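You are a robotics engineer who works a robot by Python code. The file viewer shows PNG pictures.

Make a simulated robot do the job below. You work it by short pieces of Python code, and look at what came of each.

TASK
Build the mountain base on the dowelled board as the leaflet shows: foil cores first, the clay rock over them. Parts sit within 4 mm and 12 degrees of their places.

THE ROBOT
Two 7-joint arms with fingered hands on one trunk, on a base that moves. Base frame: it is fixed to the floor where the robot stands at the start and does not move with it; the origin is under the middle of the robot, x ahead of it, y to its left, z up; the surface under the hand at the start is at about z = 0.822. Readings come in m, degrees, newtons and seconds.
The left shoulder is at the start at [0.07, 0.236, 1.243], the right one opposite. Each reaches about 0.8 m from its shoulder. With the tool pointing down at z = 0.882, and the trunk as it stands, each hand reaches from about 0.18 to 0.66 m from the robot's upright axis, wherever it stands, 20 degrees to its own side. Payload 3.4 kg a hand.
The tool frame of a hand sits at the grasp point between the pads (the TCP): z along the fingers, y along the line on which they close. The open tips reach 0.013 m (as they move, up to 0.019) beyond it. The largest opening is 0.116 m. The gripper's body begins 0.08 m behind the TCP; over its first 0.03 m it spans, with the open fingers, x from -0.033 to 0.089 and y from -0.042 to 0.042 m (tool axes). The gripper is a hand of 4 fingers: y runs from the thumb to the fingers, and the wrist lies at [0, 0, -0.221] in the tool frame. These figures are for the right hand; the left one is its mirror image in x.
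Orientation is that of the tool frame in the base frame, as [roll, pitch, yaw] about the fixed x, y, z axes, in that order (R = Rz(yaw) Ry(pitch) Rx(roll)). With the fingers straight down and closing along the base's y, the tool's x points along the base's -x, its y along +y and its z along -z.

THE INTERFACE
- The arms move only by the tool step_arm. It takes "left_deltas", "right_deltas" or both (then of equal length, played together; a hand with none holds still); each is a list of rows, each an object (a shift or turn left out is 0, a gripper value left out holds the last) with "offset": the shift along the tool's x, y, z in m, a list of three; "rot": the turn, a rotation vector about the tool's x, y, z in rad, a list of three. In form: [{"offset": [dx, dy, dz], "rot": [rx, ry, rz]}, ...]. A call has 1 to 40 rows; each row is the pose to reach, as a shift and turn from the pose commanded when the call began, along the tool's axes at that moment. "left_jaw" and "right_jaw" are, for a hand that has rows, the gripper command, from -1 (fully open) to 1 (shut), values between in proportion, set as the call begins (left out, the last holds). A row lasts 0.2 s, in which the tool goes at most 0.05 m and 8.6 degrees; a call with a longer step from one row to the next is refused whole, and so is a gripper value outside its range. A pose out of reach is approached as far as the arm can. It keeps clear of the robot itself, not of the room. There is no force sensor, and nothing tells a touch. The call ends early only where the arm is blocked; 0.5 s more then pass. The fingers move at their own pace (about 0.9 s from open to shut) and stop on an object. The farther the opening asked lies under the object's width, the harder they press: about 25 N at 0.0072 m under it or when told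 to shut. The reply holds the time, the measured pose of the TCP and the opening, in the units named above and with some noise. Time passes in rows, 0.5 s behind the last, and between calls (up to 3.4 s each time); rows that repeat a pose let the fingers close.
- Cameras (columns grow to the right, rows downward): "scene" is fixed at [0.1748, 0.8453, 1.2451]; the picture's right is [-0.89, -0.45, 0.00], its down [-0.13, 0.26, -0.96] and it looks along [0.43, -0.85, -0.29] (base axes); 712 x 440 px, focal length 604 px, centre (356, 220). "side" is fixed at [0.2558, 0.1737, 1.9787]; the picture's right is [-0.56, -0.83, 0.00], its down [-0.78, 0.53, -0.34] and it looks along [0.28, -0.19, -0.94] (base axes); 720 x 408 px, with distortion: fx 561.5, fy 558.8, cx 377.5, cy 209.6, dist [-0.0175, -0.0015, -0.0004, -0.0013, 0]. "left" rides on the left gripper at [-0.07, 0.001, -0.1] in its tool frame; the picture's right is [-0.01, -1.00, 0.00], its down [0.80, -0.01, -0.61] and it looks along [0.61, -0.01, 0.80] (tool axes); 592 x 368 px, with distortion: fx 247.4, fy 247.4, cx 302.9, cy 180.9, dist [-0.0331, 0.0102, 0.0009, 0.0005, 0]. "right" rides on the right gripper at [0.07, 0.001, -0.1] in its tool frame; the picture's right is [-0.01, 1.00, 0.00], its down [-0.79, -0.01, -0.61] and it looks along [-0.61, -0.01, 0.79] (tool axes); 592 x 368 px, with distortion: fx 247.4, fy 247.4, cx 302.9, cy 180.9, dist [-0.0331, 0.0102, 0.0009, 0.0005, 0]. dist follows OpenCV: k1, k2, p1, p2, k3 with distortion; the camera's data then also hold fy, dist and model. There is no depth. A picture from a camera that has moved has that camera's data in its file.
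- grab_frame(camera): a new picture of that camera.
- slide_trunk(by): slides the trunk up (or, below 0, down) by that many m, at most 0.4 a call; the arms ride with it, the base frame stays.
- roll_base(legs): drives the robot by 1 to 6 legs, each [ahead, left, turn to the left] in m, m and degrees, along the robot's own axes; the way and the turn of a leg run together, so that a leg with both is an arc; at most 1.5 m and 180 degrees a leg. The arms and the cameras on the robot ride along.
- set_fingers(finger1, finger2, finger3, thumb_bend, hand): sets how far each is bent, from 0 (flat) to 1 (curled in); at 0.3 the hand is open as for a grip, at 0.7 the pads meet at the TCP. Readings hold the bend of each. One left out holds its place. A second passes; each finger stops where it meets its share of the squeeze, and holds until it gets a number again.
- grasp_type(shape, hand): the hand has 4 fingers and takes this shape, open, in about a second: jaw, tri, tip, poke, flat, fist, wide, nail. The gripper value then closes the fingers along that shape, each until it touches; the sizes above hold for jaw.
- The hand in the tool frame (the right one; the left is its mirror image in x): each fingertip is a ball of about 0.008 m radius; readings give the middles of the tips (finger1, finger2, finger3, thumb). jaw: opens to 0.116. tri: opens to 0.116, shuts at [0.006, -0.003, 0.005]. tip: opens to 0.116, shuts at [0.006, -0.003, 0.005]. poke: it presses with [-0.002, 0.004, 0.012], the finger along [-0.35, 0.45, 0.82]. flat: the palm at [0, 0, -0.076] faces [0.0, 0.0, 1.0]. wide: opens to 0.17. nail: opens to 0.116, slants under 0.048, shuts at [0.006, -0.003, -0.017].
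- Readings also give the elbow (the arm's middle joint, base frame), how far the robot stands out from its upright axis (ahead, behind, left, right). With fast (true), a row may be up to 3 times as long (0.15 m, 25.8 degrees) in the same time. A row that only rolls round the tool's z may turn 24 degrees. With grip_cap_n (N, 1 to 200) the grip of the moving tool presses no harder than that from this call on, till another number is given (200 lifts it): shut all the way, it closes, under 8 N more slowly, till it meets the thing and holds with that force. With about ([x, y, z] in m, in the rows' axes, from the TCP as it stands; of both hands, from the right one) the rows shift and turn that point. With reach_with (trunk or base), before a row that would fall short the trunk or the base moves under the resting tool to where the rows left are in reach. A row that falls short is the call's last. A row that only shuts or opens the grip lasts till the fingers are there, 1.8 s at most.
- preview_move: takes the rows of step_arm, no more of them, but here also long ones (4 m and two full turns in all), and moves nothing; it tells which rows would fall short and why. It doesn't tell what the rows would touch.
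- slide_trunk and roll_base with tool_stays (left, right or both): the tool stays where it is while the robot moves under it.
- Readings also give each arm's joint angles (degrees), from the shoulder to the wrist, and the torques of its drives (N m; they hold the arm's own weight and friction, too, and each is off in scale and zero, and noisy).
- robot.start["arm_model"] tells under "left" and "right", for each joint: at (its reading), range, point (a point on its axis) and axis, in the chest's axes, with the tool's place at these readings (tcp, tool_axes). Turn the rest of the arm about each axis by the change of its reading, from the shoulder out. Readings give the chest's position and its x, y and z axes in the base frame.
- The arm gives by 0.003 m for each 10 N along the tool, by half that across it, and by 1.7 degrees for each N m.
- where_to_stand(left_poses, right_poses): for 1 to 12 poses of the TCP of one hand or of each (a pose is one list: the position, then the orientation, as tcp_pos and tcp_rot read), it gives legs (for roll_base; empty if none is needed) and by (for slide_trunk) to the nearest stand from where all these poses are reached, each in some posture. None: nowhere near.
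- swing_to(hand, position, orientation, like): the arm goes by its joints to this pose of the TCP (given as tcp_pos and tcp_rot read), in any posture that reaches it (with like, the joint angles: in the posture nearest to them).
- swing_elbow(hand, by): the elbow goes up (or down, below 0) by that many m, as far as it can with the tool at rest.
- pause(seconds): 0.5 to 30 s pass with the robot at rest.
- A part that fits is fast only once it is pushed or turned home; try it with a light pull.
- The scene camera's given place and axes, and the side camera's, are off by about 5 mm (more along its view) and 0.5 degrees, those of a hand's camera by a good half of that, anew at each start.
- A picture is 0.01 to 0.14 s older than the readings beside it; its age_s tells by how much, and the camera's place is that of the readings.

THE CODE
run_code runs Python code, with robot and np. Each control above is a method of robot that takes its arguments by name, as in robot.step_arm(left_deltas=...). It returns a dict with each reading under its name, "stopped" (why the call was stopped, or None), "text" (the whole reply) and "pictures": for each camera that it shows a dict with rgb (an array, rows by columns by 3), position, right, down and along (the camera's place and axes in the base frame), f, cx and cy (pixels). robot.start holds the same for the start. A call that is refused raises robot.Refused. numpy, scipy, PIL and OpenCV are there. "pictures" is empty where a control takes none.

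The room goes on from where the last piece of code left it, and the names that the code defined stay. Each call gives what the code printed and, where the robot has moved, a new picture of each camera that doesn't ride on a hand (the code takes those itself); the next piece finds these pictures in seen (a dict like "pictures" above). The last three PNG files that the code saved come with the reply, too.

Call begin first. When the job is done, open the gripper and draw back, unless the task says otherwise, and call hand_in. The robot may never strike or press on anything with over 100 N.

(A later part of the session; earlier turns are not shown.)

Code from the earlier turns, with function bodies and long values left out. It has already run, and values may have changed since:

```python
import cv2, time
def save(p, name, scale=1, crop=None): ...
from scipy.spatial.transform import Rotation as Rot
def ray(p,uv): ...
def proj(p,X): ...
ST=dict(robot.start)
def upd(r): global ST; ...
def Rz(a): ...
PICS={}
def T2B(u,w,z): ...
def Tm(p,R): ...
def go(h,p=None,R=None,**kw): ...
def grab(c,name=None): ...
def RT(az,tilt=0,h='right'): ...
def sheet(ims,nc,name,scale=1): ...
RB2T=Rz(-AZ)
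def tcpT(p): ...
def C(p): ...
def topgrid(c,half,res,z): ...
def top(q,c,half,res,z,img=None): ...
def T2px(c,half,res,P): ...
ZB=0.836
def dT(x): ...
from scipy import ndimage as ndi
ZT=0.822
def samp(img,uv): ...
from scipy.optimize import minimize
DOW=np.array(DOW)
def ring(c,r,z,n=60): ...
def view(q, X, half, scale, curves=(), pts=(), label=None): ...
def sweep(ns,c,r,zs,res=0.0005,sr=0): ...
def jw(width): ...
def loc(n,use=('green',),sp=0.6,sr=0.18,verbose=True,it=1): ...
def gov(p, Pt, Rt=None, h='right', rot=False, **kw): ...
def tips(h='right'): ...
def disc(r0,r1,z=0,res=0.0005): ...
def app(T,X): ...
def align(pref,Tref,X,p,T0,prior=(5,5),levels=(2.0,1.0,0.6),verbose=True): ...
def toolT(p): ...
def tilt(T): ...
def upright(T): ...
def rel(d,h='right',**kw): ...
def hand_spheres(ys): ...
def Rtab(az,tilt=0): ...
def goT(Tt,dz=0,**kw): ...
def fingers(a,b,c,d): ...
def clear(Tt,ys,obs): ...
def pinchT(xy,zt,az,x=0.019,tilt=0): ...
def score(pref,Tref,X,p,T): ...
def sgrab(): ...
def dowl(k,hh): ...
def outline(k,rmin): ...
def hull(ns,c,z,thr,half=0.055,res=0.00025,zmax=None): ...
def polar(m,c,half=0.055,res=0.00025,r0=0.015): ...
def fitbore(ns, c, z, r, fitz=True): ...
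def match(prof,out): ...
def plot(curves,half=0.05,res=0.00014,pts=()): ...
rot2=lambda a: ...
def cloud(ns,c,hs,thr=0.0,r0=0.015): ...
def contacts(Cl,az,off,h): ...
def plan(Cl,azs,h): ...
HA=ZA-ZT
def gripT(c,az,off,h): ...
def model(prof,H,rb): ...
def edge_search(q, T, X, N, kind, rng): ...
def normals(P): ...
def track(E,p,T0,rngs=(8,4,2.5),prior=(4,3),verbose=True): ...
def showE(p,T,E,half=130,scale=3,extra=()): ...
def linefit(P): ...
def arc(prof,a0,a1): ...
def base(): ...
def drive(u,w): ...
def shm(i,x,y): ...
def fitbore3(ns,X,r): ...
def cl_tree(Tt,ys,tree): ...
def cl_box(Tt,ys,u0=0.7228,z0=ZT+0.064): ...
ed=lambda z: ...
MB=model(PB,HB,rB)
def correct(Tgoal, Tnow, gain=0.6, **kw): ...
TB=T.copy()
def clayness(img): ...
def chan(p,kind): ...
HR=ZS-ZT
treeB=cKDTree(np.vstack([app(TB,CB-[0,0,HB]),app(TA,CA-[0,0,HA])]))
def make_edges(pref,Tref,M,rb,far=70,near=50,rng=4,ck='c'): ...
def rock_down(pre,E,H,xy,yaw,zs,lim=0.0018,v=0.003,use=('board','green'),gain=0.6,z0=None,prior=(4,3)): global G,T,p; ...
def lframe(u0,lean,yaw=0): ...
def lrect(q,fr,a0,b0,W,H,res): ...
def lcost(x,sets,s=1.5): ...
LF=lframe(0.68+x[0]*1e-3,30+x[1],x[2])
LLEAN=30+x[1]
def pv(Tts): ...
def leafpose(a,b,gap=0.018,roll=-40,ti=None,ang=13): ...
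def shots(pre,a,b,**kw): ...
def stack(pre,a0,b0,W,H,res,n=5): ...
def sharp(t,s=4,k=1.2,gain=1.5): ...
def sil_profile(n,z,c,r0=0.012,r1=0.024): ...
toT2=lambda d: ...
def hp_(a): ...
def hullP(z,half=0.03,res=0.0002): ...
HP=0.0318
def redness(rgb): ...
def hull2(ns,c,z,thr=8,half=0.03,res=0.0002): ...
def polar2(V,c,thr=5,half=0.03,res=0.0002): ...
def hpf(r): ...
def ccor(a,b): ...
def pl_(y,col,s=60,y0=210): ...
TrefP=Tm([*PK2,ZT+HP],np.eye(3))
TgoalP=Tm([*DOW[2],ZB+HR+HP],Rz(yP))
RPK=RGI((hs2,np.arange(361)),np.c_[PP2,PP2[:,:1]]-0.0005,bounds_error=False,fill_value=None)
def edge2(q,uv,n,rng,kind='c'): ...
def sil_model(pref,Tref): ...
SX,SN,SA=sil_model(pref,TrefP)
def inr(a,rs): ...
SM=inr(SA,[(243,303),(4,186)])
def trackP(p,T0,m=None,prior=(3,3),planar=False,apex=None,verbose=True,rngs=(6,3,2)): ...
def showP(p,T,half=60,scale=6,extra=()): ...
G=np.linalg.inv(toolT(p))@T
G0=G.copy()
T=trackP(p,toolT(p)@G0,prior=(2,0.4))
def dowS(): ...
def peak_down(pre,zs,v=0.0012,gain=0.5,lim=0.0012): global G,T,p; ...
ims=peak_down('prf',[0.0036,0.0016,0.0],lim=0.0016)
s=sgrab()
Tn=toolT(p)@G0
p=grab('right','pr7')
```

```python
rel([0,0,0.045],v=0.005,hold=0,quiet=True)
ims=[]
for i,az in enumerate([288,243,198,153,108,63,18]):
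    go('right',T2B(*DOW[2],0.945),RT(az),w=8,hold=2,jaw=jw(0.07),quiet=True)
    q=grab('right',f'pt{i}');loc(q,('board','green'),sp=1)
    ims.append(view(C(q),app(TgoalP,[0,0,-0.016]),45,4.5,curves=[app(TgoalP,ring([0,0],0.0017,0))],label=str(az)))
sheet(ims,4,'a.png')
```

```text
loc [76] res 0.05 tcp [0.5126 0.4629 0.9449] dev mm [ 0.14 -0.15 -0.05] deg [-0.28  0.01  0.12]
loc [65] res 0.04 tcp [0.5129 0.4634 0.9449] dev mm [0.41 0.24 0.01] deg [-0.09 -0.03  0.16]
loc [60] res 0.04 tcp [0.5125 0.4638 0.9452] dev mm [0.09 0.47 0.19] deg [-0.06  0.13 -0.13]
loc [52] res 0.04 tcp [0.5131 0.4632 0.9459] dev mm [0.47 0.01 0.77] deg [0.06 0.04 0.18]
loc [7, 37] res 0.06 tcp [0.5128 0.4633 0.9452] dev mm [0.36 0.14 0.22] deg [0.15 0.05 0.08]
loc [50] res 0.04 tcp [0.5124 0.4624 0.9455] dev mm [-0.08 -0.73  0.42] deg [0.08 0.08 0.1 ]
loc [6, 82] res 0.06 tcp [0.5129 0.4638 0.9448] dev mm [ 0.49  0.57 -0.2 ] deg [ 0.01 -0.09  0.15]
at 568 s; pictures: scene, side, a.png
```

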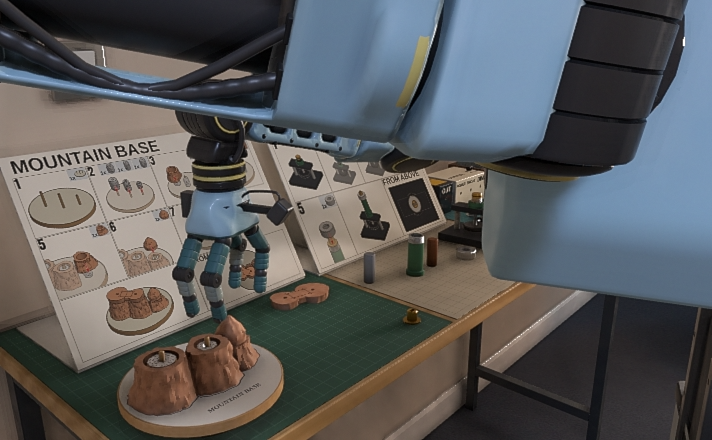

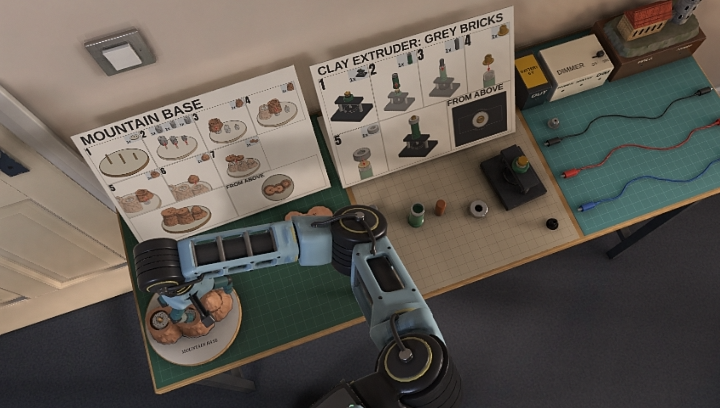

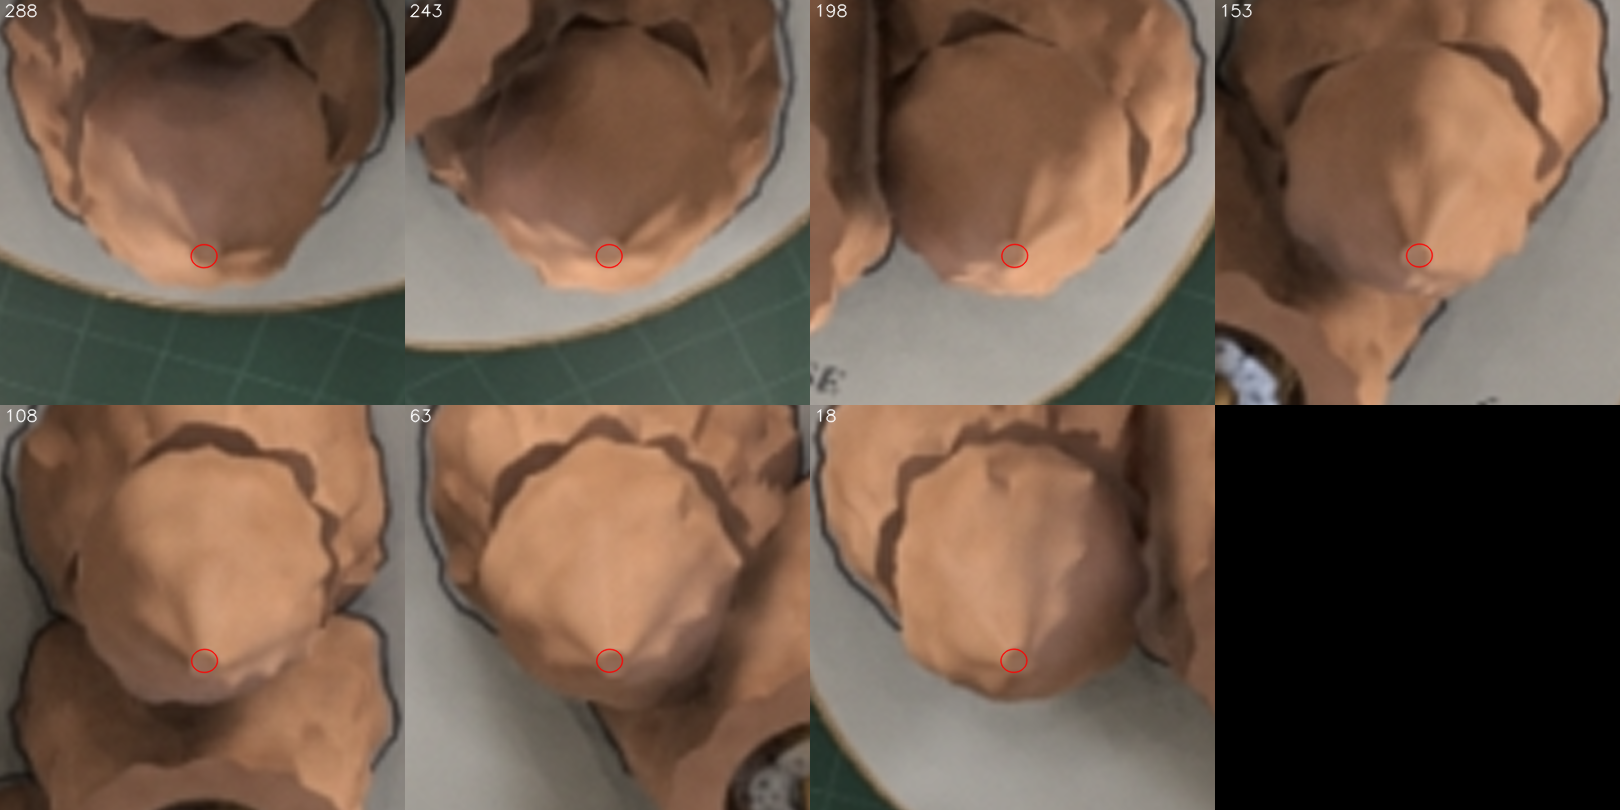

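```python
ims=[];imr=[];keep=(SX,SN,SA,SM)
pairs=[(236,'pq1'),(281,'pq2'),(11,'pq6'),(56,'pq5'),(101,'pq4')]
for i,(az0,n0) in enumerate(pairs):
    az=(az0+163)%360
    go('right',T2B(*DOW[2],ZB+HR+0.0530),RT(az),w=8,hold=2,quiet=True)
    q=grab('right',f'pu{i}');loc(q,('board','green'),sp=1,verbose=False)
def sil_model2(pref,Tref,r0):
    q=C(pref);c=proj(q,app(Tref,[0,0,-HP+0.008]));a=np.radians(np.arange(0,360,2));n=np.c_[np.cos(a),np.sin(a)]
    uv,st=edge2(q,c+r0*n,n,8)
    t=ndi.gaussian_filter1d(uv,1.2,axis=0,order=1,mode='wrap');nn=np.c_[t[:,1],-t[:,0]];nn/=np.linalg.norm(nn,axis=1,keepdims=True)
    Ti=np.linalg.inv(Tref);o=app(Ti,q['position']);d=ray(q,uv)@Tref[:3,:3];X=[];hh=np.arange(0,0.024,0.0005)
    for di in d:
        P=o+di*((hh-HP-o[2])/di[2])[:,None];g=np.hypot(P[:,0],P[:,1])-RPK(np.c_[hh,np.degrees(np.arctan2(P[:,1],P[:,0]))%360])
        X.append(P[np.argmin(g)])
    return np.array(X),nn
MS=[sil_model2(n0,TrefP,30) for az0,n0 in pairs]
def score(x):
    T=TgoalP@dT(np.array([x[0],x[1],x[2],0,0,x[3]]));s=0
    for i,(X,nn) in enumerate(MS):
        q=C(f'pu{i}');uv=proj(q,app(T,X));f=GR[i]
        d=np.linalg.norm(samp(f,uv+0.8*nn)-samp(f,uv-0.8*nn),axis=1);s+=np.sqrt(np.minimum(d,0.35)).mean()
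    return -s
GR=[np.log(cv2.GaussianBlur(PICS[f'pu{i}']['rgb'].astype(np.float32),(0,0),0.6)+10) for i in range(5)]
for y0 in range(-20,21,4):
    r=minimize(lambda x:score([*x,y0]),[0,0,0],method='Nelder-Mead',options=dict(initial_simplex=np.vstack([np.zeros(3),0.5*np.eye(3)]),xatol=0.02,fatol=1e-3));print(y0,np.round(r.x,2),round(r.fun,3))
r=minimize(score,[0,0,0,0],method='Nelder-Mead',options=dict(initial_simplex=np.vstack([np.zeros(4),np.diag([.5,.5,.5,-4])]),xatol=0.02,fatol=1e-4));print(r.x,r.fun)
TPk=TgoalP@dT(np.array([*r.x[:3],0,0,r.x[3]]))
for i,(az0,n0) in enumerate(pairs):
    imr.append(view(C(n0),app(TrefP,[0,0,-0.016]),42,4.5));ims.append(view(C(f'pu{i}'),app(TPk,[0,0,-0.016]),42,4.5,curves=[app(TPk,MS[i][0])]))
sheet(imr+ims,5,'a.png')
```

```text
-20 [ 0.7  -0.31 -0.82] -2.076
-16 [ 0.42 -0.15 -0.67] -2.093
-12 [ 0.42 -0.13 -0.64] -2.123
-8 [ 0.19 -0.61 -0.69] -2.207
-4 [ 0.16 -0.57 -0.72] -2.289
0 [ 0.39 -0.35 -0.56] -2.337
4 [ 0.28 -0.6  -0.81] -2.352
8 [ 0.34 -0.52 -0.95] -2.301
12 [ 0.54 -0.46 -0.98] -2.233
16 [ 0.14 -0.38 -1.22] -2.166
20 [ 0.19 -0.39 -1.16] -2.148
[ 0.373  -0.284  -0.5526  1.3716] -2.3485817909240723
at 577 s; pictures: scene, side, a.png
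```

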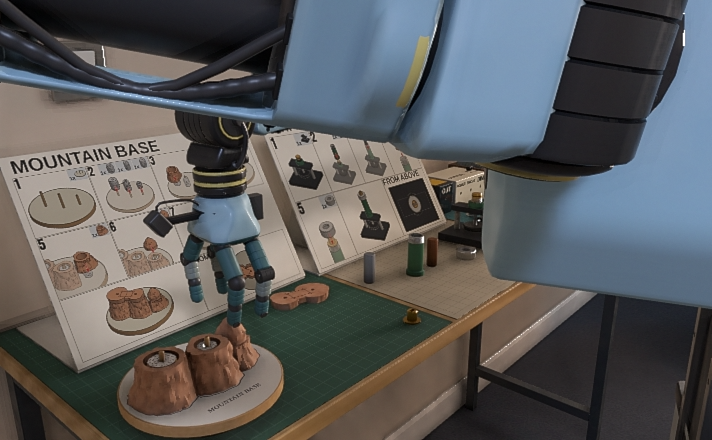

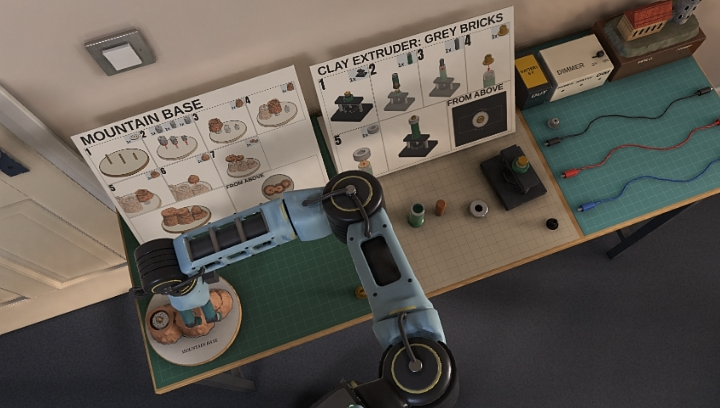

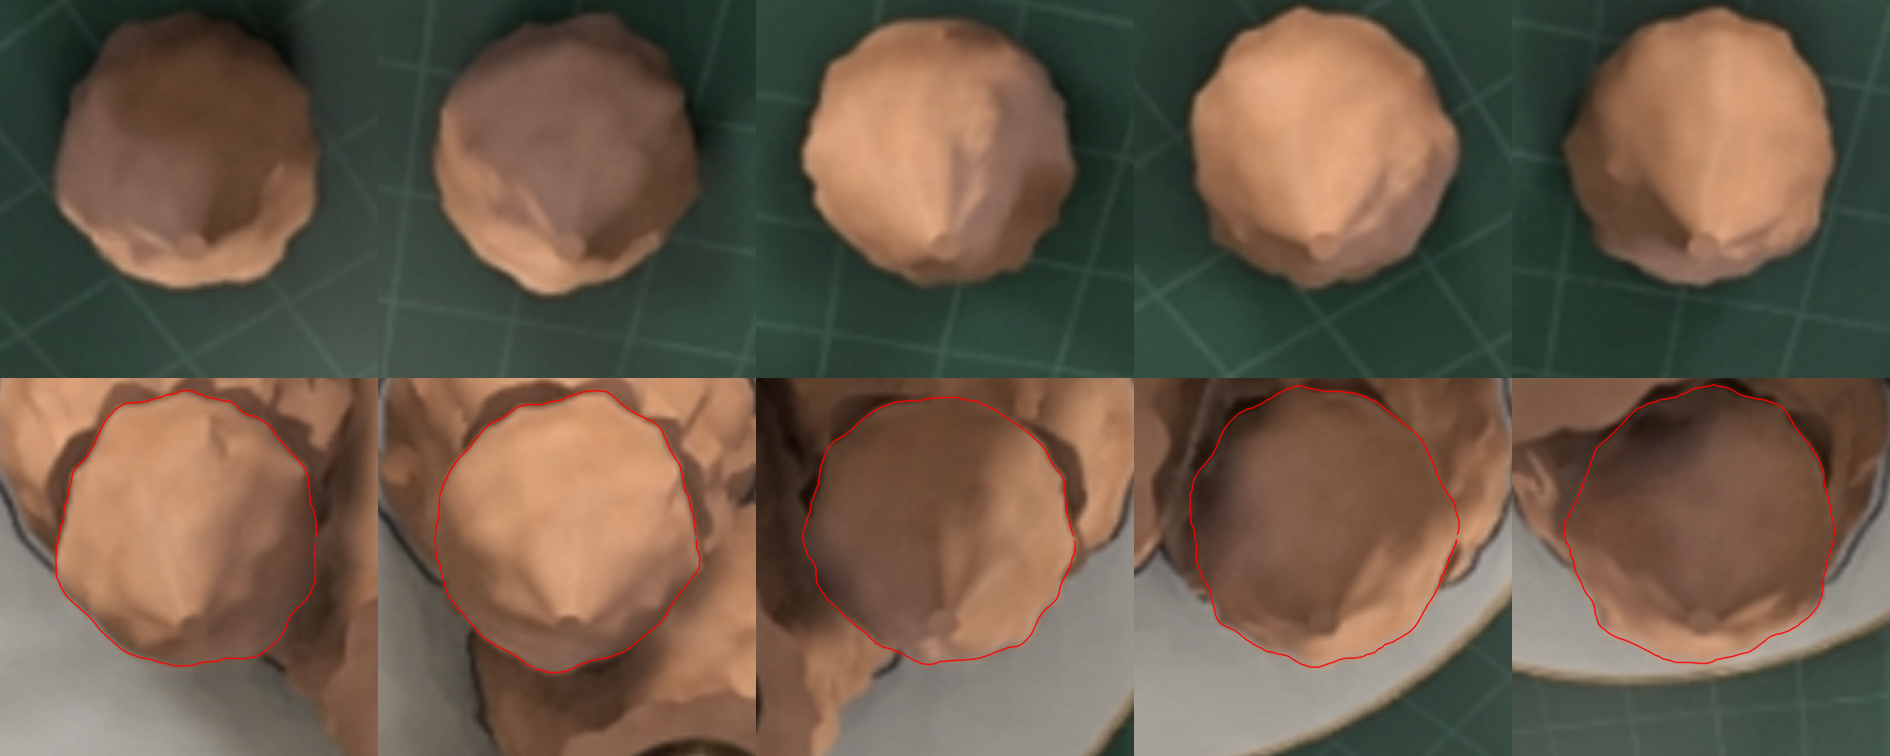

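```python
cPl=np.array([0.630,0.235])
views=[(0.62,0.235,0.885,az) for az in [260,215,170,125,80,35,5]]
OB5={'brass':(0.434,0.187,0.016,ZT+0.025),'grey':(0.591,0.101,0.01,ZT+0.05)}
for u,w,z,az in views: print(az,clear(Tm([u,w,z],Rtab(az)),[0.04]*4,OB5))
rel([0,0,0.025],v=0.01,hold=0,quiet=True)
go('right',T2B(0.60,0.27,0.95),RT(260),v=0.025,hold=0,quiet=True)
ims=[]
for i,(u,w,z,az) in enumerate(views):
    go('right',T2B(u,w,z),RT(az),w=8,v=0.015,hold=2,quiet=True)
    q=grab('right',f'w{i}');loc(q,('green',),sp=1)
    ims.append(np.clip(top(C(q),cPl,0.07,0.0003,ZT+0.012),0,255).astype(np.uint8))
sheet(ims,4,'a.png')
```

```text
260 {'brass': 123, 'grey': 105, 'leaflet': 31}
215 {'brass': 143, 'grey': 77, 'leaflet': 35}
170 {'brass': 140, 'grey': 71, 'leaflet': 41}
125 {'brass': 123, 'grey': 75, 'leaflet': 31}
80 {'brass': 123, 'grey': 103, 'leaflet': 31}
35 {'brass': 143, 'grey': 77, 'leaflet': 35}
5 {'brass': 150, 'grey': 68, 'leaflet': 49}
loc [57] res 0.04 tcp [0.6205 0.2339 0.8844] dev mm [ 0.29 -1.   -0.63] deg [-0.   -0.01  0.24]
loc [88] res 0.04 tcp [0.6201 0.2335 0.8846] dev mm [ 0.08 -1.45 -0.3 ] deg [0.1  0.31 0.12]
loc [98] res 0.07 tcp [0.6197 0.2343 0.8846] dev mm [-0.34 -0.79 -0.23] deg [0.21 0.12 0.09]
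loc [86] res 0.04 tcp [0.6195 0.2342 0.8848] dev mm [-0.45 -0.8  -0.08] deg [ 0.21  0.02 -0.12]
loc [108] res 0.06 tcp [0.62   0.2344 0.8851] dev mm [-0.03 -0.42  0.08] deg [ 0.3  -0.02  0.18]
loc [58] res 0.03 tcp [0.6198 0.2336 0.8849] dev mm [-0.23 -1.39 -0.03] deg [ 0.21 -0.02  0.04]
loc [55] res 0.05 tcp [0.6196 0.2342 0.8854] dev mm [-0.4  -0.81  0.38] deg [0.12 0.16 0.1 ]
at 593 s; pictures: scene, side, a.png
```

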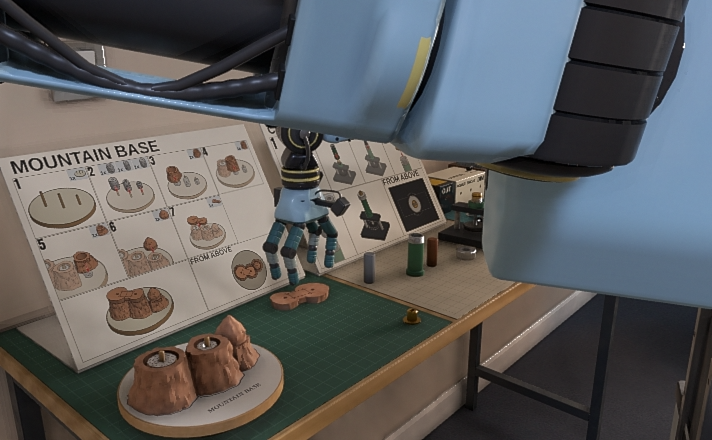

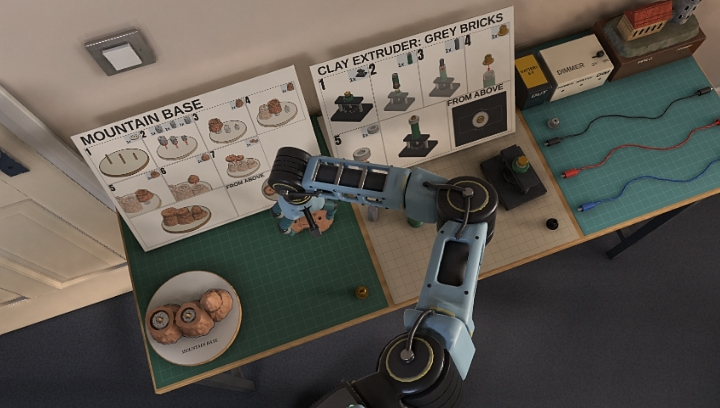

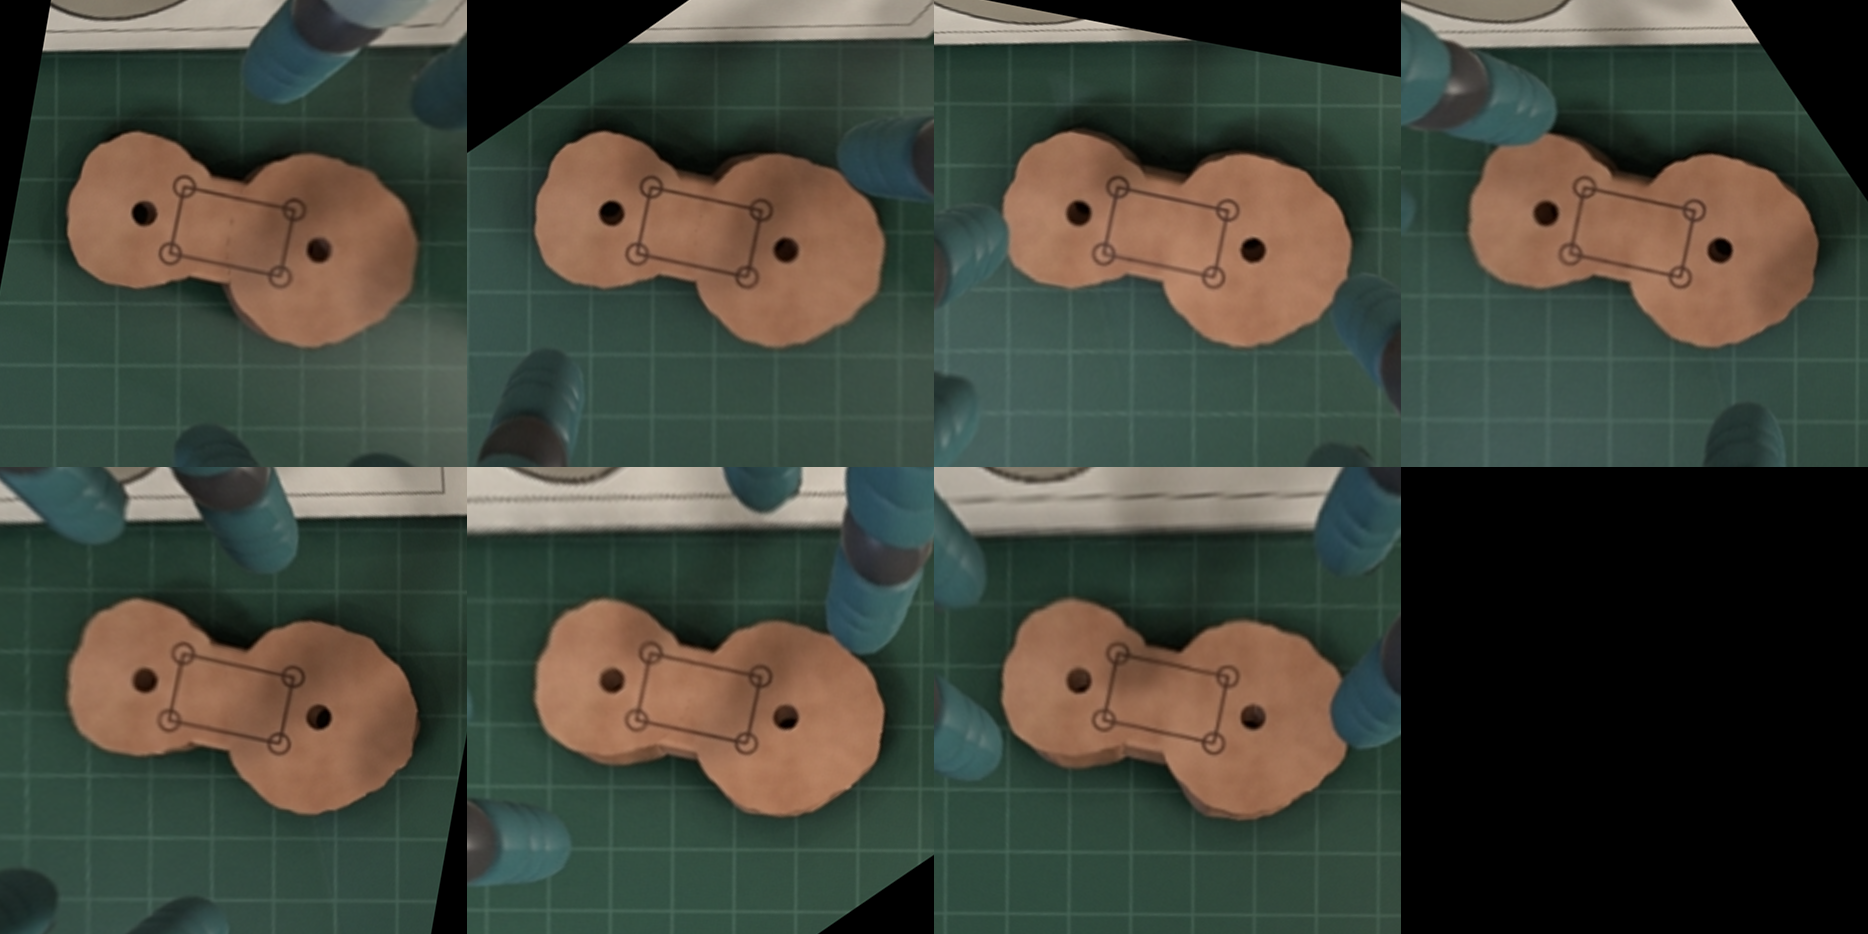

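```python
nsW=[f'w{i}' for i in range(7)]
zW=sweep(nsW,cPl,0.02,ZT+np.arange(0.009,0.015,0.0002),res=0.0003)
hS,zS_,rS_=fitbore(nsW,np.array([0.6359,0.2616]),zW,0.0037)
hL,zL_,rL_=fitbore(nsW,np.array([0.6249,0.2094]),zW,0.0037)
print('spacing',np.linalg.norm(hS-hL),'dowels',np.linalg.norm(np.subtract(DOW[1][:2],DOW[0][:2])))
aW=np.degrees(np.arctan2(*(hS-hL)[::-1]));aD=np.degrees(np.arctan2(*(np.subtract(DOW[1][:2],DOW[0][:2]))[::-1]))%360
print(aW,aD,aD-aW)
cW=(hS+hL)/2;cD=(np.array(DOW[0][:2])+DOW[1][:2])/2;HW=0.012
Xg=topgrid(cW,0.065,0.0002,zW)
V=np.sort([samp(redness(PICS[n]['rgb']),proj(C(n),Xg.reshape(-1,3)).reshape(Xg.shape[:2]+(2,))) for n in nsW],0)[2]
m=ndi.binary_fill_holes(V>15);lab_,_=ndi.label(m);m=lab_==lab_[325,325]
ct=max(cv2.findContours(m.astype(np.uint8),cv2.RETR_EXTERNAL,cv2.CHAIN_APPROX_NONE)[0],key=len)[:,0]
OW=Xg[ct[:,1],ct[:,0]];OW=ndi.gaussian_filter1d(OW,2,axis=0,mode='wrap')[::3]
com=Xg[m].mean(0);print('COM along axis mm',(com[:2]-cW)@(hS-hL)/np.linalg.norm(hS-hL)*1e3)
CW=np.vstack([np.c_[OW[:,:2]-cW,np.full(len(OW),h)] for h in np.arange(0,0.0121,0.001)])
print('LF',LF,LLEAN)
for ox in [-0.004,-0.002,0,0.002,0.004,0.006]:
    c=contacts(CW,aW,np.array([ox,0]),0.0088);print(ox,np.round(c[:,0]*1e3,1),np.round(c[:,1],2))
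im=np.clip(top(C('w2'),cW,0.065,0.0002,zW),0,255).astype(np.uint8).copy()
cv2.polylines(im,[np.int32(T2px(cW,0.065,0.0002,OW[:,:2]))],True,(0,255,255),1);save(im,'a.png',1.5)
```

```text
best z 0.8349911505878694 h 0.012199999999999989 0.8667412
bore [0.6356 0.2613] h 0.012013266331498351 r 0.0037509420894988894
bore [0.6246 0.2095] h 0.011984850444570427 r 0.0038263714146444016
spacing 0.052947293797601006 dowels 0.053453070818810476
78.09970171277682 258.9144635682496 180.81476185547274
COM along axis mm -4.939150114108213
LF (array([0.6789, 0.58  , 0.8228]), array([ 0.0156, -0.9999,  0.    ]), array([0.5027, 0.0079, 0.8645]), array([-0.8643, -0.0135,  0.5027])) 30.179683619497123
-0.004 [35.4 29.7 31.2 35.4] [-0.36  0.19  0.21 -0.32]
-0.002 [36.  29.3 30.9 35.9] [-0.27  0.22  0.22 -0.14]
0 [36.4 28.6 30.4 36.1] [-0.1   0.4   0.31 -0.11]
0.002 [36.5 27.8 29.6 36.2] [-0.    0.37  0.39 -0.02]
0.004 [36.5 27.  28.5 36.1] [-0.06  0.4   0.46  0.  ]
0.006 [36.8 26.  27.2 36. ] [-0.05  0.51  0.63  0.1 ]
at 593 s; pictures: a.png
```

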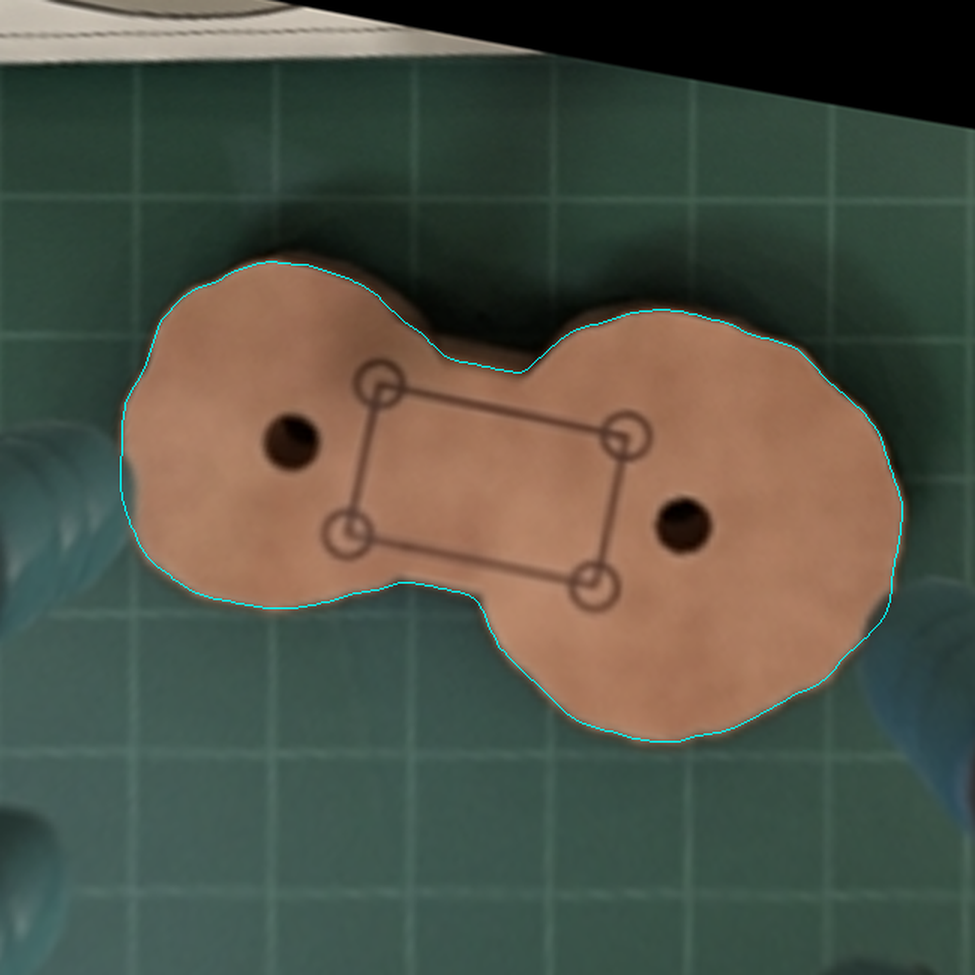

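```python
def leafclear(Tt,ys):
    S=hand_spheres(ys);return round((((app(Tt,S[:,:3])-LF[0])@LF[3])-S[:,3]).min()*1e3,1)
yW=aD-aW
TrefW=Tm([*cW,ZT+HW],np.eye(3));TgoalW=Tm([*cD,ZB+HA+HW],Rz(yW))
Tg=gripT(cW,aW,np.array([0.0,0]),0.0092)
print('leaflet',leafclear(Tg,[0.0425,0.035,0.036,0.042]),leafclear(Tg,[0.0425]*4))
Tf=TgoalW@np.linalg.inv(TrefW)@Tg;print('rocks',cl_tree(Tf,[0.035,0.027,0.029,0.035],treeB),Tf[:3,3])
goT(Tg,0.045,w=8,hold=1,jaw=jw(0.068));tips()
fingers(0.465,0.515,0.51,0.468);upd(robot.pause(seconds=1.0));tips()
goT(Tg,0.016,v=0.006,hold=2)
p=grab('right','wa0');loc(p,('green',),sp=1);save(p,'a.png',2)
print('err',np.round((p['Tt'][:3,3]-Tg[:3,3])*1e3,1), np.round(np.degrees(Rot.from_matrix(p['Tt'][:3,:3]@Tg[:3,:3].T).as_rotvec()),2))
```

```text
leaflet 6.4 4.0
rocks 2.4 [0.5019 0.5349 0.9173]
right T [0.6294 0.2353 0.8813] meas-cmd mm [-0.6 -0.1 -0.6] deg [ 0.1  0.2 -0.2] w 0.0674 q [61.8, 58.6, -77.5, 94.9, -105.3, 79.4, 67.5] t 595.1
0.0674 [0.47, 0.46, 0.47, 0.47] [[18.4, 42.3, 4.8], [-19.1, 42.1, 5.4], [-19.4, -42.3, 4.6], [18.4, -41.9, 5.4]]
0.07 [0.46, 0.51, 0.51, 0.46] [[19.1, 42.2, 5.5], [-18.8, 36.2, 5.6], [-19.3, -36.6, 4.7], [19.0, -42.7, 5.1]]
0.07 [0.46, 0.51, 0.51, 0.46] [[19.1, 42.2, 5.5], [-18.8, 36.2, 5.6], [-19.3, -36.6, 4.7], [19.0, -42.7, 5.1]]
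right T [0.6302 0.2342 0.8526] meas-cmd mm [ 0.1 -1.  -0.4] deg [-0.3  0.   0.2] w 0.07 q [59.4, 56.8, -78.8, 92.0, -107.5, 76.1, 66.8] t 598.6
loc [65] res 0.09 tcp [0.6296 0.2341 0.8526] dev mm [-0.56 -1.14 -0.42] deg [-0.2  -0.02  0.16]
err [-0.5 -1.3 15.6] [-0.2  -0.    0.16]
at 599 s; pictures: scene, side, a.png
```

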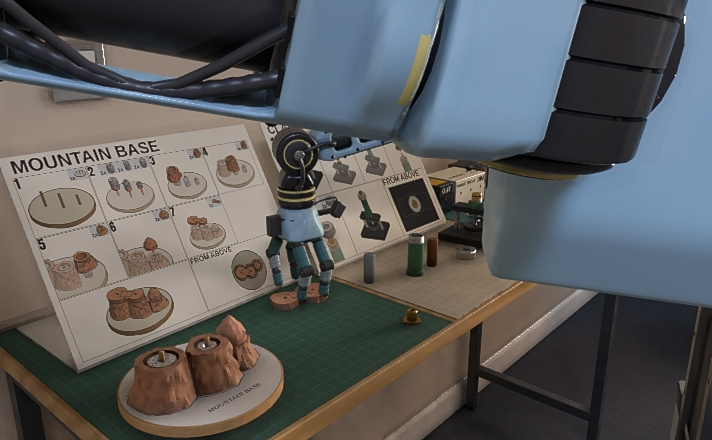

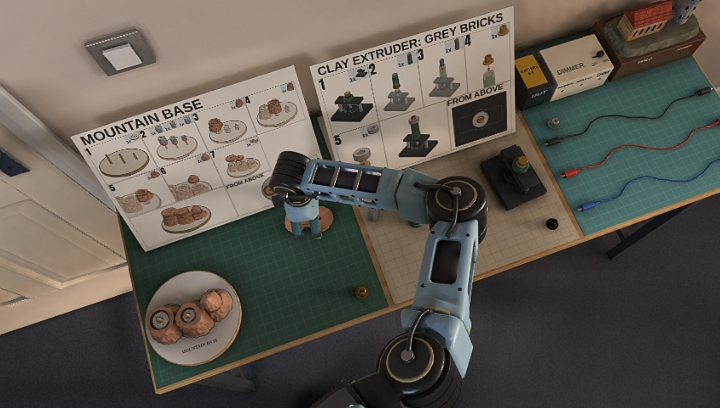

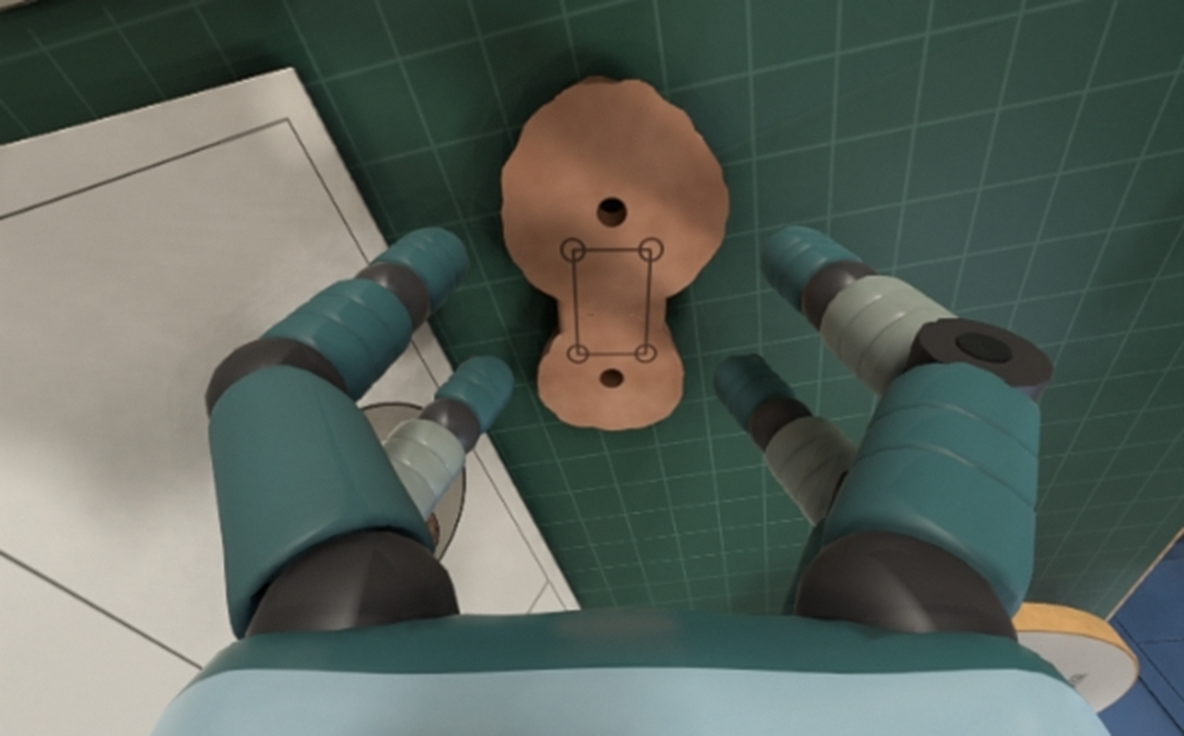

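```python
gov(p,Tg[:3,3]+[0,0,0.004],None,v=0.004,hold=2,quiet=True)
p=grab('right','wa1');loc(p,('green',),sp=1)
d=Tg[:3,3]+[0,0,0.0003]-p['Tt'][:3,3];d[:2]*=0.6;rel(d,v=0.002,hold=2)
p=grab('right','wa2');loc(p,('green',),sp=1);pref=p;tips()
print('err',np.round((p['Tt'][:3,3]-Tg[:3,3])*1e3,1));print('leaflet',leafclear(p['Tt'],[0.0425,0.036,0.0366,0.0427]))
HLl=np.array([*(hL-cW),0]);HSl=np.array([*(hS-cW),0]);OWl=np.c_[OW[:,:2]-cW,np.zeros(len(OW))]
def showW(p,T,half=115,scale=3.5,extra=()):
    return view(C(p),app(T,HLl*0.25),half,scale,[app(T,OWl),app(T,ring(HLl,0.00375,0)),app(T,ring(HSl,0.00375,0))]+list(extra))
save(showW(p,TrefW),'a.png')
```

```text
loc [52] res 0.06 tcp [0.6299 0.2355 0.8413] dev mm [-0.69 -0.95 -0.2 ] deg [-0.21 -0.03  0.17]
right T [0.6305 0.2374 0.8355] meas-cmd mm [-0.2  1.  -1.8] deg [-0.3  0.   0.2] w 0.07 q [58.1, 55.3, -79.4, 89.9, -108.4, 74.4, 66.4] t 600.6
loc [49] res 0.07 tcp [0.6304 0.2359 0.8368] dev mm [-0.32 -0.47 -0.53] deg [-0.19 -0.03  0.15]
0.07 [0.46, 0.51, 0.51, 0.46] [[19.1, 42.2, 5.5], [-18.8, 36.2, 5.6], [-19.3, -36.6, 4.7], [19.0, -42.7, 5.1]]
err [ 0.3  0.6 -0.2]
leaflet 5.9
at 601 s; pictures: scene, side, a.png
```

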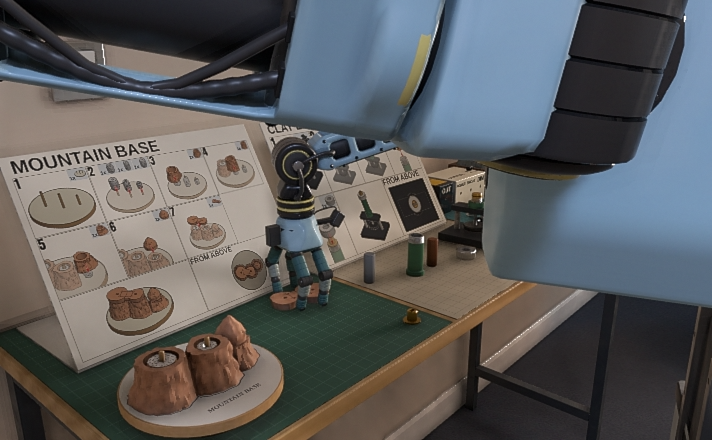

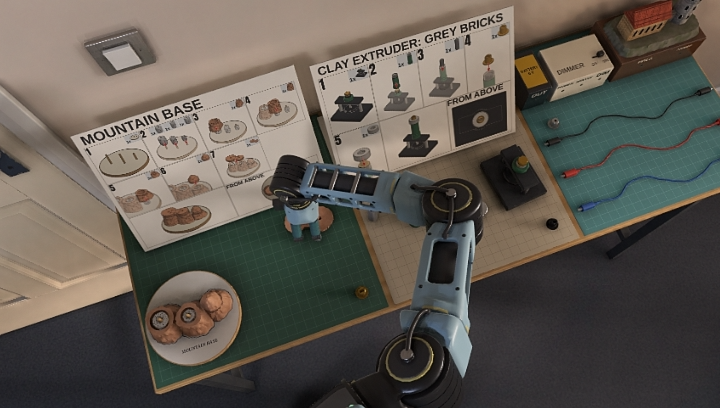

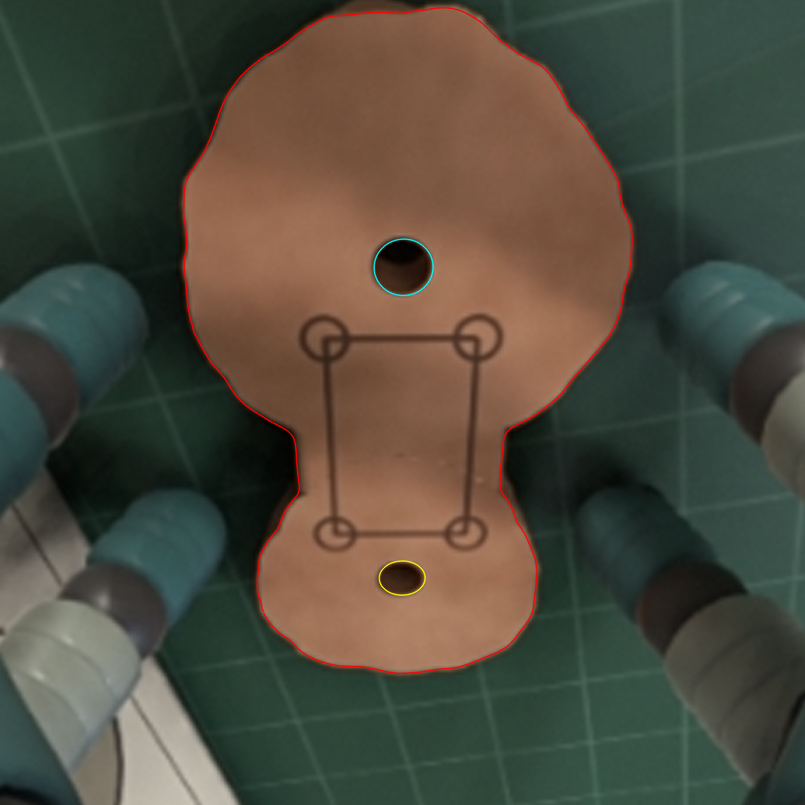

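```python
a_=np.arange(-0.0215,0.0216,0.0004);b_=np.arange(-0.0145,0.0146,0.0004);A_,B_=np.meshgrid(a_,b_)
XW=np.c_[A_.ravel(),B_.ravel(),np.zeros(A_.size)]@Rz(aW).T
XW=np.vstack([XW]+[h+disc(0.003,0.0052,0,0.0004) for h in(HLl,HSl)])
go('right',None,None,jaw=1,hold=8,grip_cap_n=10);tips()
p=grab('right','wa3');loc(p,('green',),sp=1)
T=align(pref,TrefW,XW,p,TrefW,prior=(3,2));G=np.linalg.inv(toolT(p))@T;ims=[showW(p,T,115,3)]
print(tilt(T),upright(T),np.round(G[:3,3]*1e3,1))
rel([0,0,0.008],v=0.003,hold=2);tips()
p=grab('right','wa4');loc(p,('green',),sp=1)
T=align(pref,TrefW,XW,p,toolT(p)@G,prior=(3,2));G=np.linalg.inv(toolT(p))@T;ims.append(showW(p,T,115,3))
print(tilt(T),upright(T),np.round(G[:3,3]*1e3,1));sheet(ims,2,'a.png')
```

```text
right T [0.6308 0.237  0.8358] meas-cmd mm [ 0.1  0.5 -1.4] deg [-0.2 -0.   0.1] w 0.0461 q [58.1, 55.4, -79.3, 89.9, -108.4, 74.4, 66.4] t 603.4
0.0461 [0.52, 0.57, 0.57, 0.53] [[19.4, 34.4, 5.1], [-18.8, 26.1, 4.4], [-19.9, -26.9, 4.3], [18.9, -32.9, 4.9]]
loc [48] res 0.07 tcp [0.6307 0.2354 0.837 ] dev mm [-0.05 -0.99 -0.18] deg [-0.17 -0.06  0.13]
align x [ 0.03  0.3   0.2   0.09 -0.25  0.27] rms 0.14 sd [0.01 0.04 0.06 0.07 0.11 0.02]
[-0.2449 -0.0951] 0.2684951748965817 [-0.2  0.6  2. ]
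right T [0.6301 0.2349 0.845 ] meas-cmd mm [-0.6 -1.4 -0.1] deg [-0.2 -0.   0.1] w 0.0461 q [58.7, 56.0, -79.0, 90.9, -108.0, 75.3, 66.6] t 604.5
0.0461 [0.52, 0.57, 0.57, 0.53] [[19.4, 34.4, 5.1], [-18.8, 26.1, 4.4], [-19.9, -26.9, 4.3], [18.9, -32.9, 4.9]]
loc [51] res 0.07 tcp [0.6304 0.2352 0.8447] dev mm [-0.35 -1.11 -0.47] deg [-0.15 -0.08  0.15]
align x [-0.01 -0.04  0.06 -0.03  0.06  0.02] rms 0.19 sd [0.01 0.04 0.06 0.06 0.1  0.02]
[-0.1908 -0.0658] 0.302741215412839 [-0.1  0.6  2. ]
at 605 s; pictures: scene, side, a.png
```

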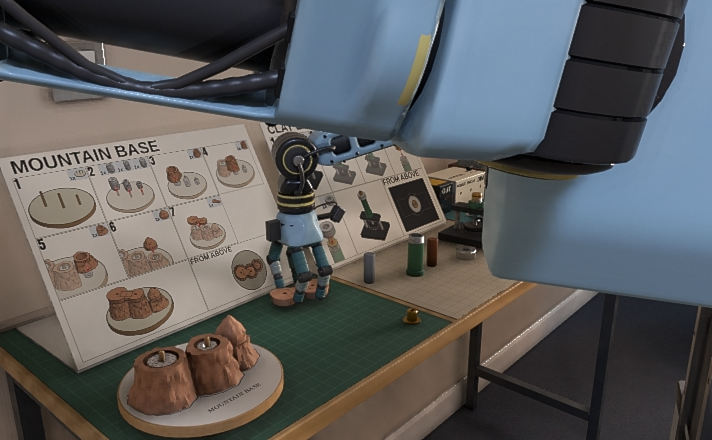

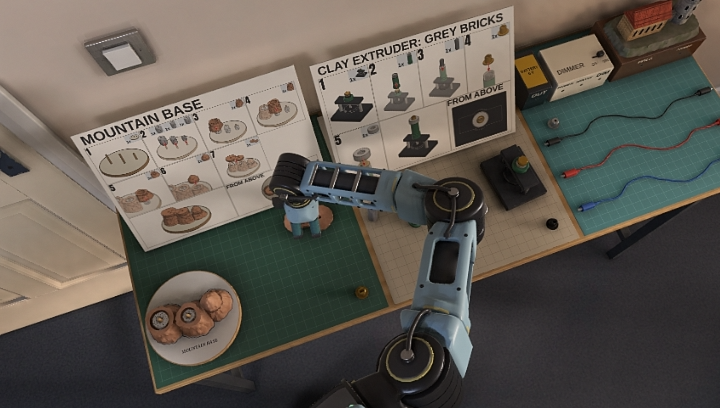

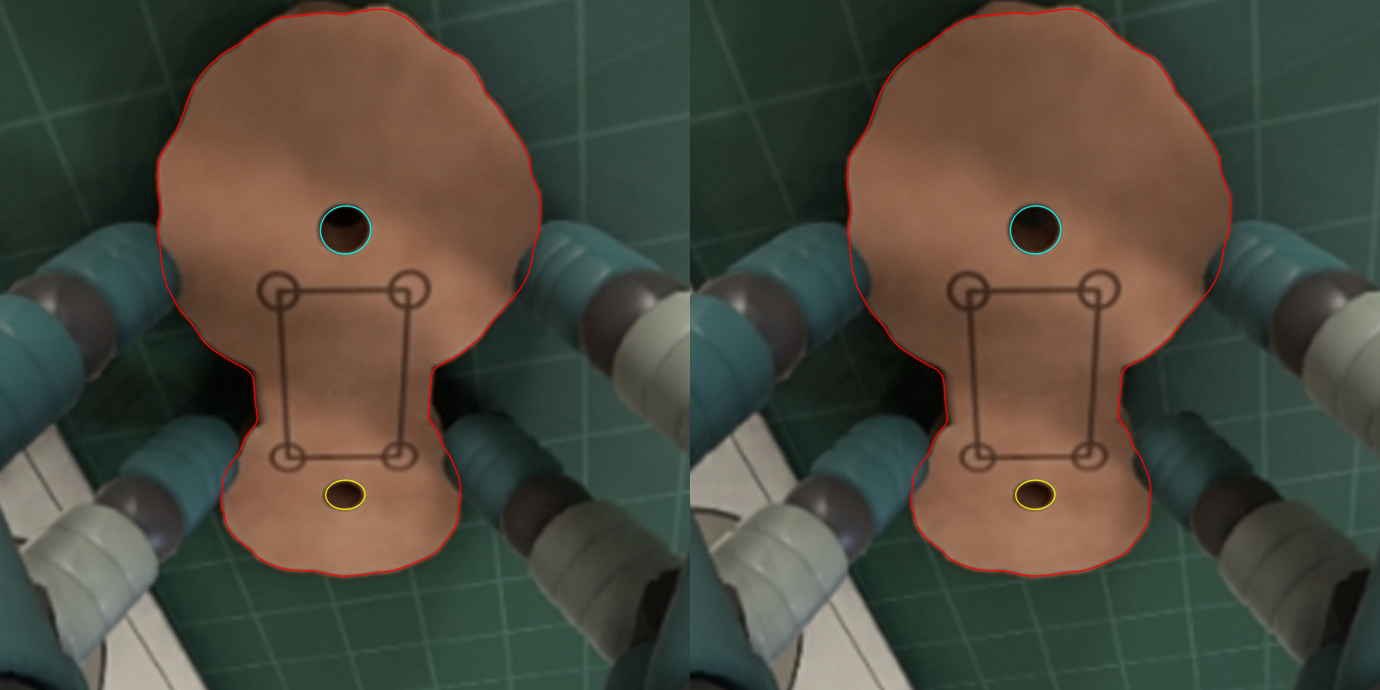

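```python
rel([-0.005,0,0.04],v=0.008,hold=0,quiet=True)
go('right',T2B(0.56,0.28,0.965),None,v=0.015,hold=0)
go('right',T2B(0.54,0.34,0.965),RT(168),v=0.012,w=6,hold=0)
go('right',T2B(0.52,0.40,0.965),RT(258.6),v=0.012,w=6,hold=1)
Tt=TgoalW@np.linalg.inv(G)
go('right',T2B(Tt[0,3],Tt[1,3],0.96),RB2T.T@Tt[:3,:3],v=0.012,hold=2);tips()
p=grab('right','wa5');loc(p,('board','green'),sp=1)
T=align(pref,TrefW,XW,p,toolT(p)@G,prior=(3,2));G=np.linalg.inv(toolT(p))@T
print(tilt(T),upright(T),yW,np.round(G[:3,3]*1e3,1),T[:3,3]-TgoalW[:3,3])
save(p,'a.png',2)
s=sgrab();save(view(s,np.array([*cD,ZB+0.06]),100,4.5,[app(T,OWl),ring(DOW[0],0.003,ZB+0.055),ring(DOW[1],0.003,ZB+0.055)]),'b.png')
```

```text
right T [0.5591 0.2802 0.965 ] meas-cmd mm [-0.7  0.3  0. ] deg [ 0.   0.  -0.1] w 0.0461 q [68.3, 61.0, -74.7, 115.6, -101.1, 90.8, 84.2] t 608.5
right T [0.5396 0.339  0.9659] meas-cmd mm [-0.4 -0.9  0.8] deg [ 0.3 -0.1  0.2] w 0.0461 q [72.5, 50.8, -79.7, 114.2, -101.6, 90.9, 3.5] t 612.0
right T [0.5191 0.4    0.9653] meas-cmd mm [-0.8 -0.   0.2] deg [ 0.1  0.2 -0.1] w 0.0461 q [76.9, 38.8, -85.0, 109.3, -100.8, 90.2, -79.0] t 615.7
right T [0.5019 0.5367 0.9602] meas-cmd mm [0.5 1.3 0.3] deg [-0.2  0.1  0.1] w 0.0461 q [78.0, 10.6, -86.3, 84.4, -102.2, 90.1, -76.2] t 618.8
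0.0461 [0.52, 0.58, 0.57, 0.53] [[19.4, 34.4, 5.1], [-18.8, 26.1, 4.4], [-19.4, -26.2, 3.8], [18.9, -32.9, 4.9]]
loc [26] res 0.04 tcp [0.5023 0.5364 0.9599] dev mm [ 0.88  1.1  -0.07] deg [-0.19 -0.01  0.  ]
align x [ 0.21  0.55 -0.15  0.29 -0.36  0.  ] rms 0.75 sd [0.01 0.06 0.09 0.08 0.13 0.02]
[0.3567 0.4879] -179.21117882291526 180.81476185547274 [-0.7  0.5  2.1] [0.0008 0.0007 0.0427]
at 619 s; pictures: scene, side, a.png, b.png
```

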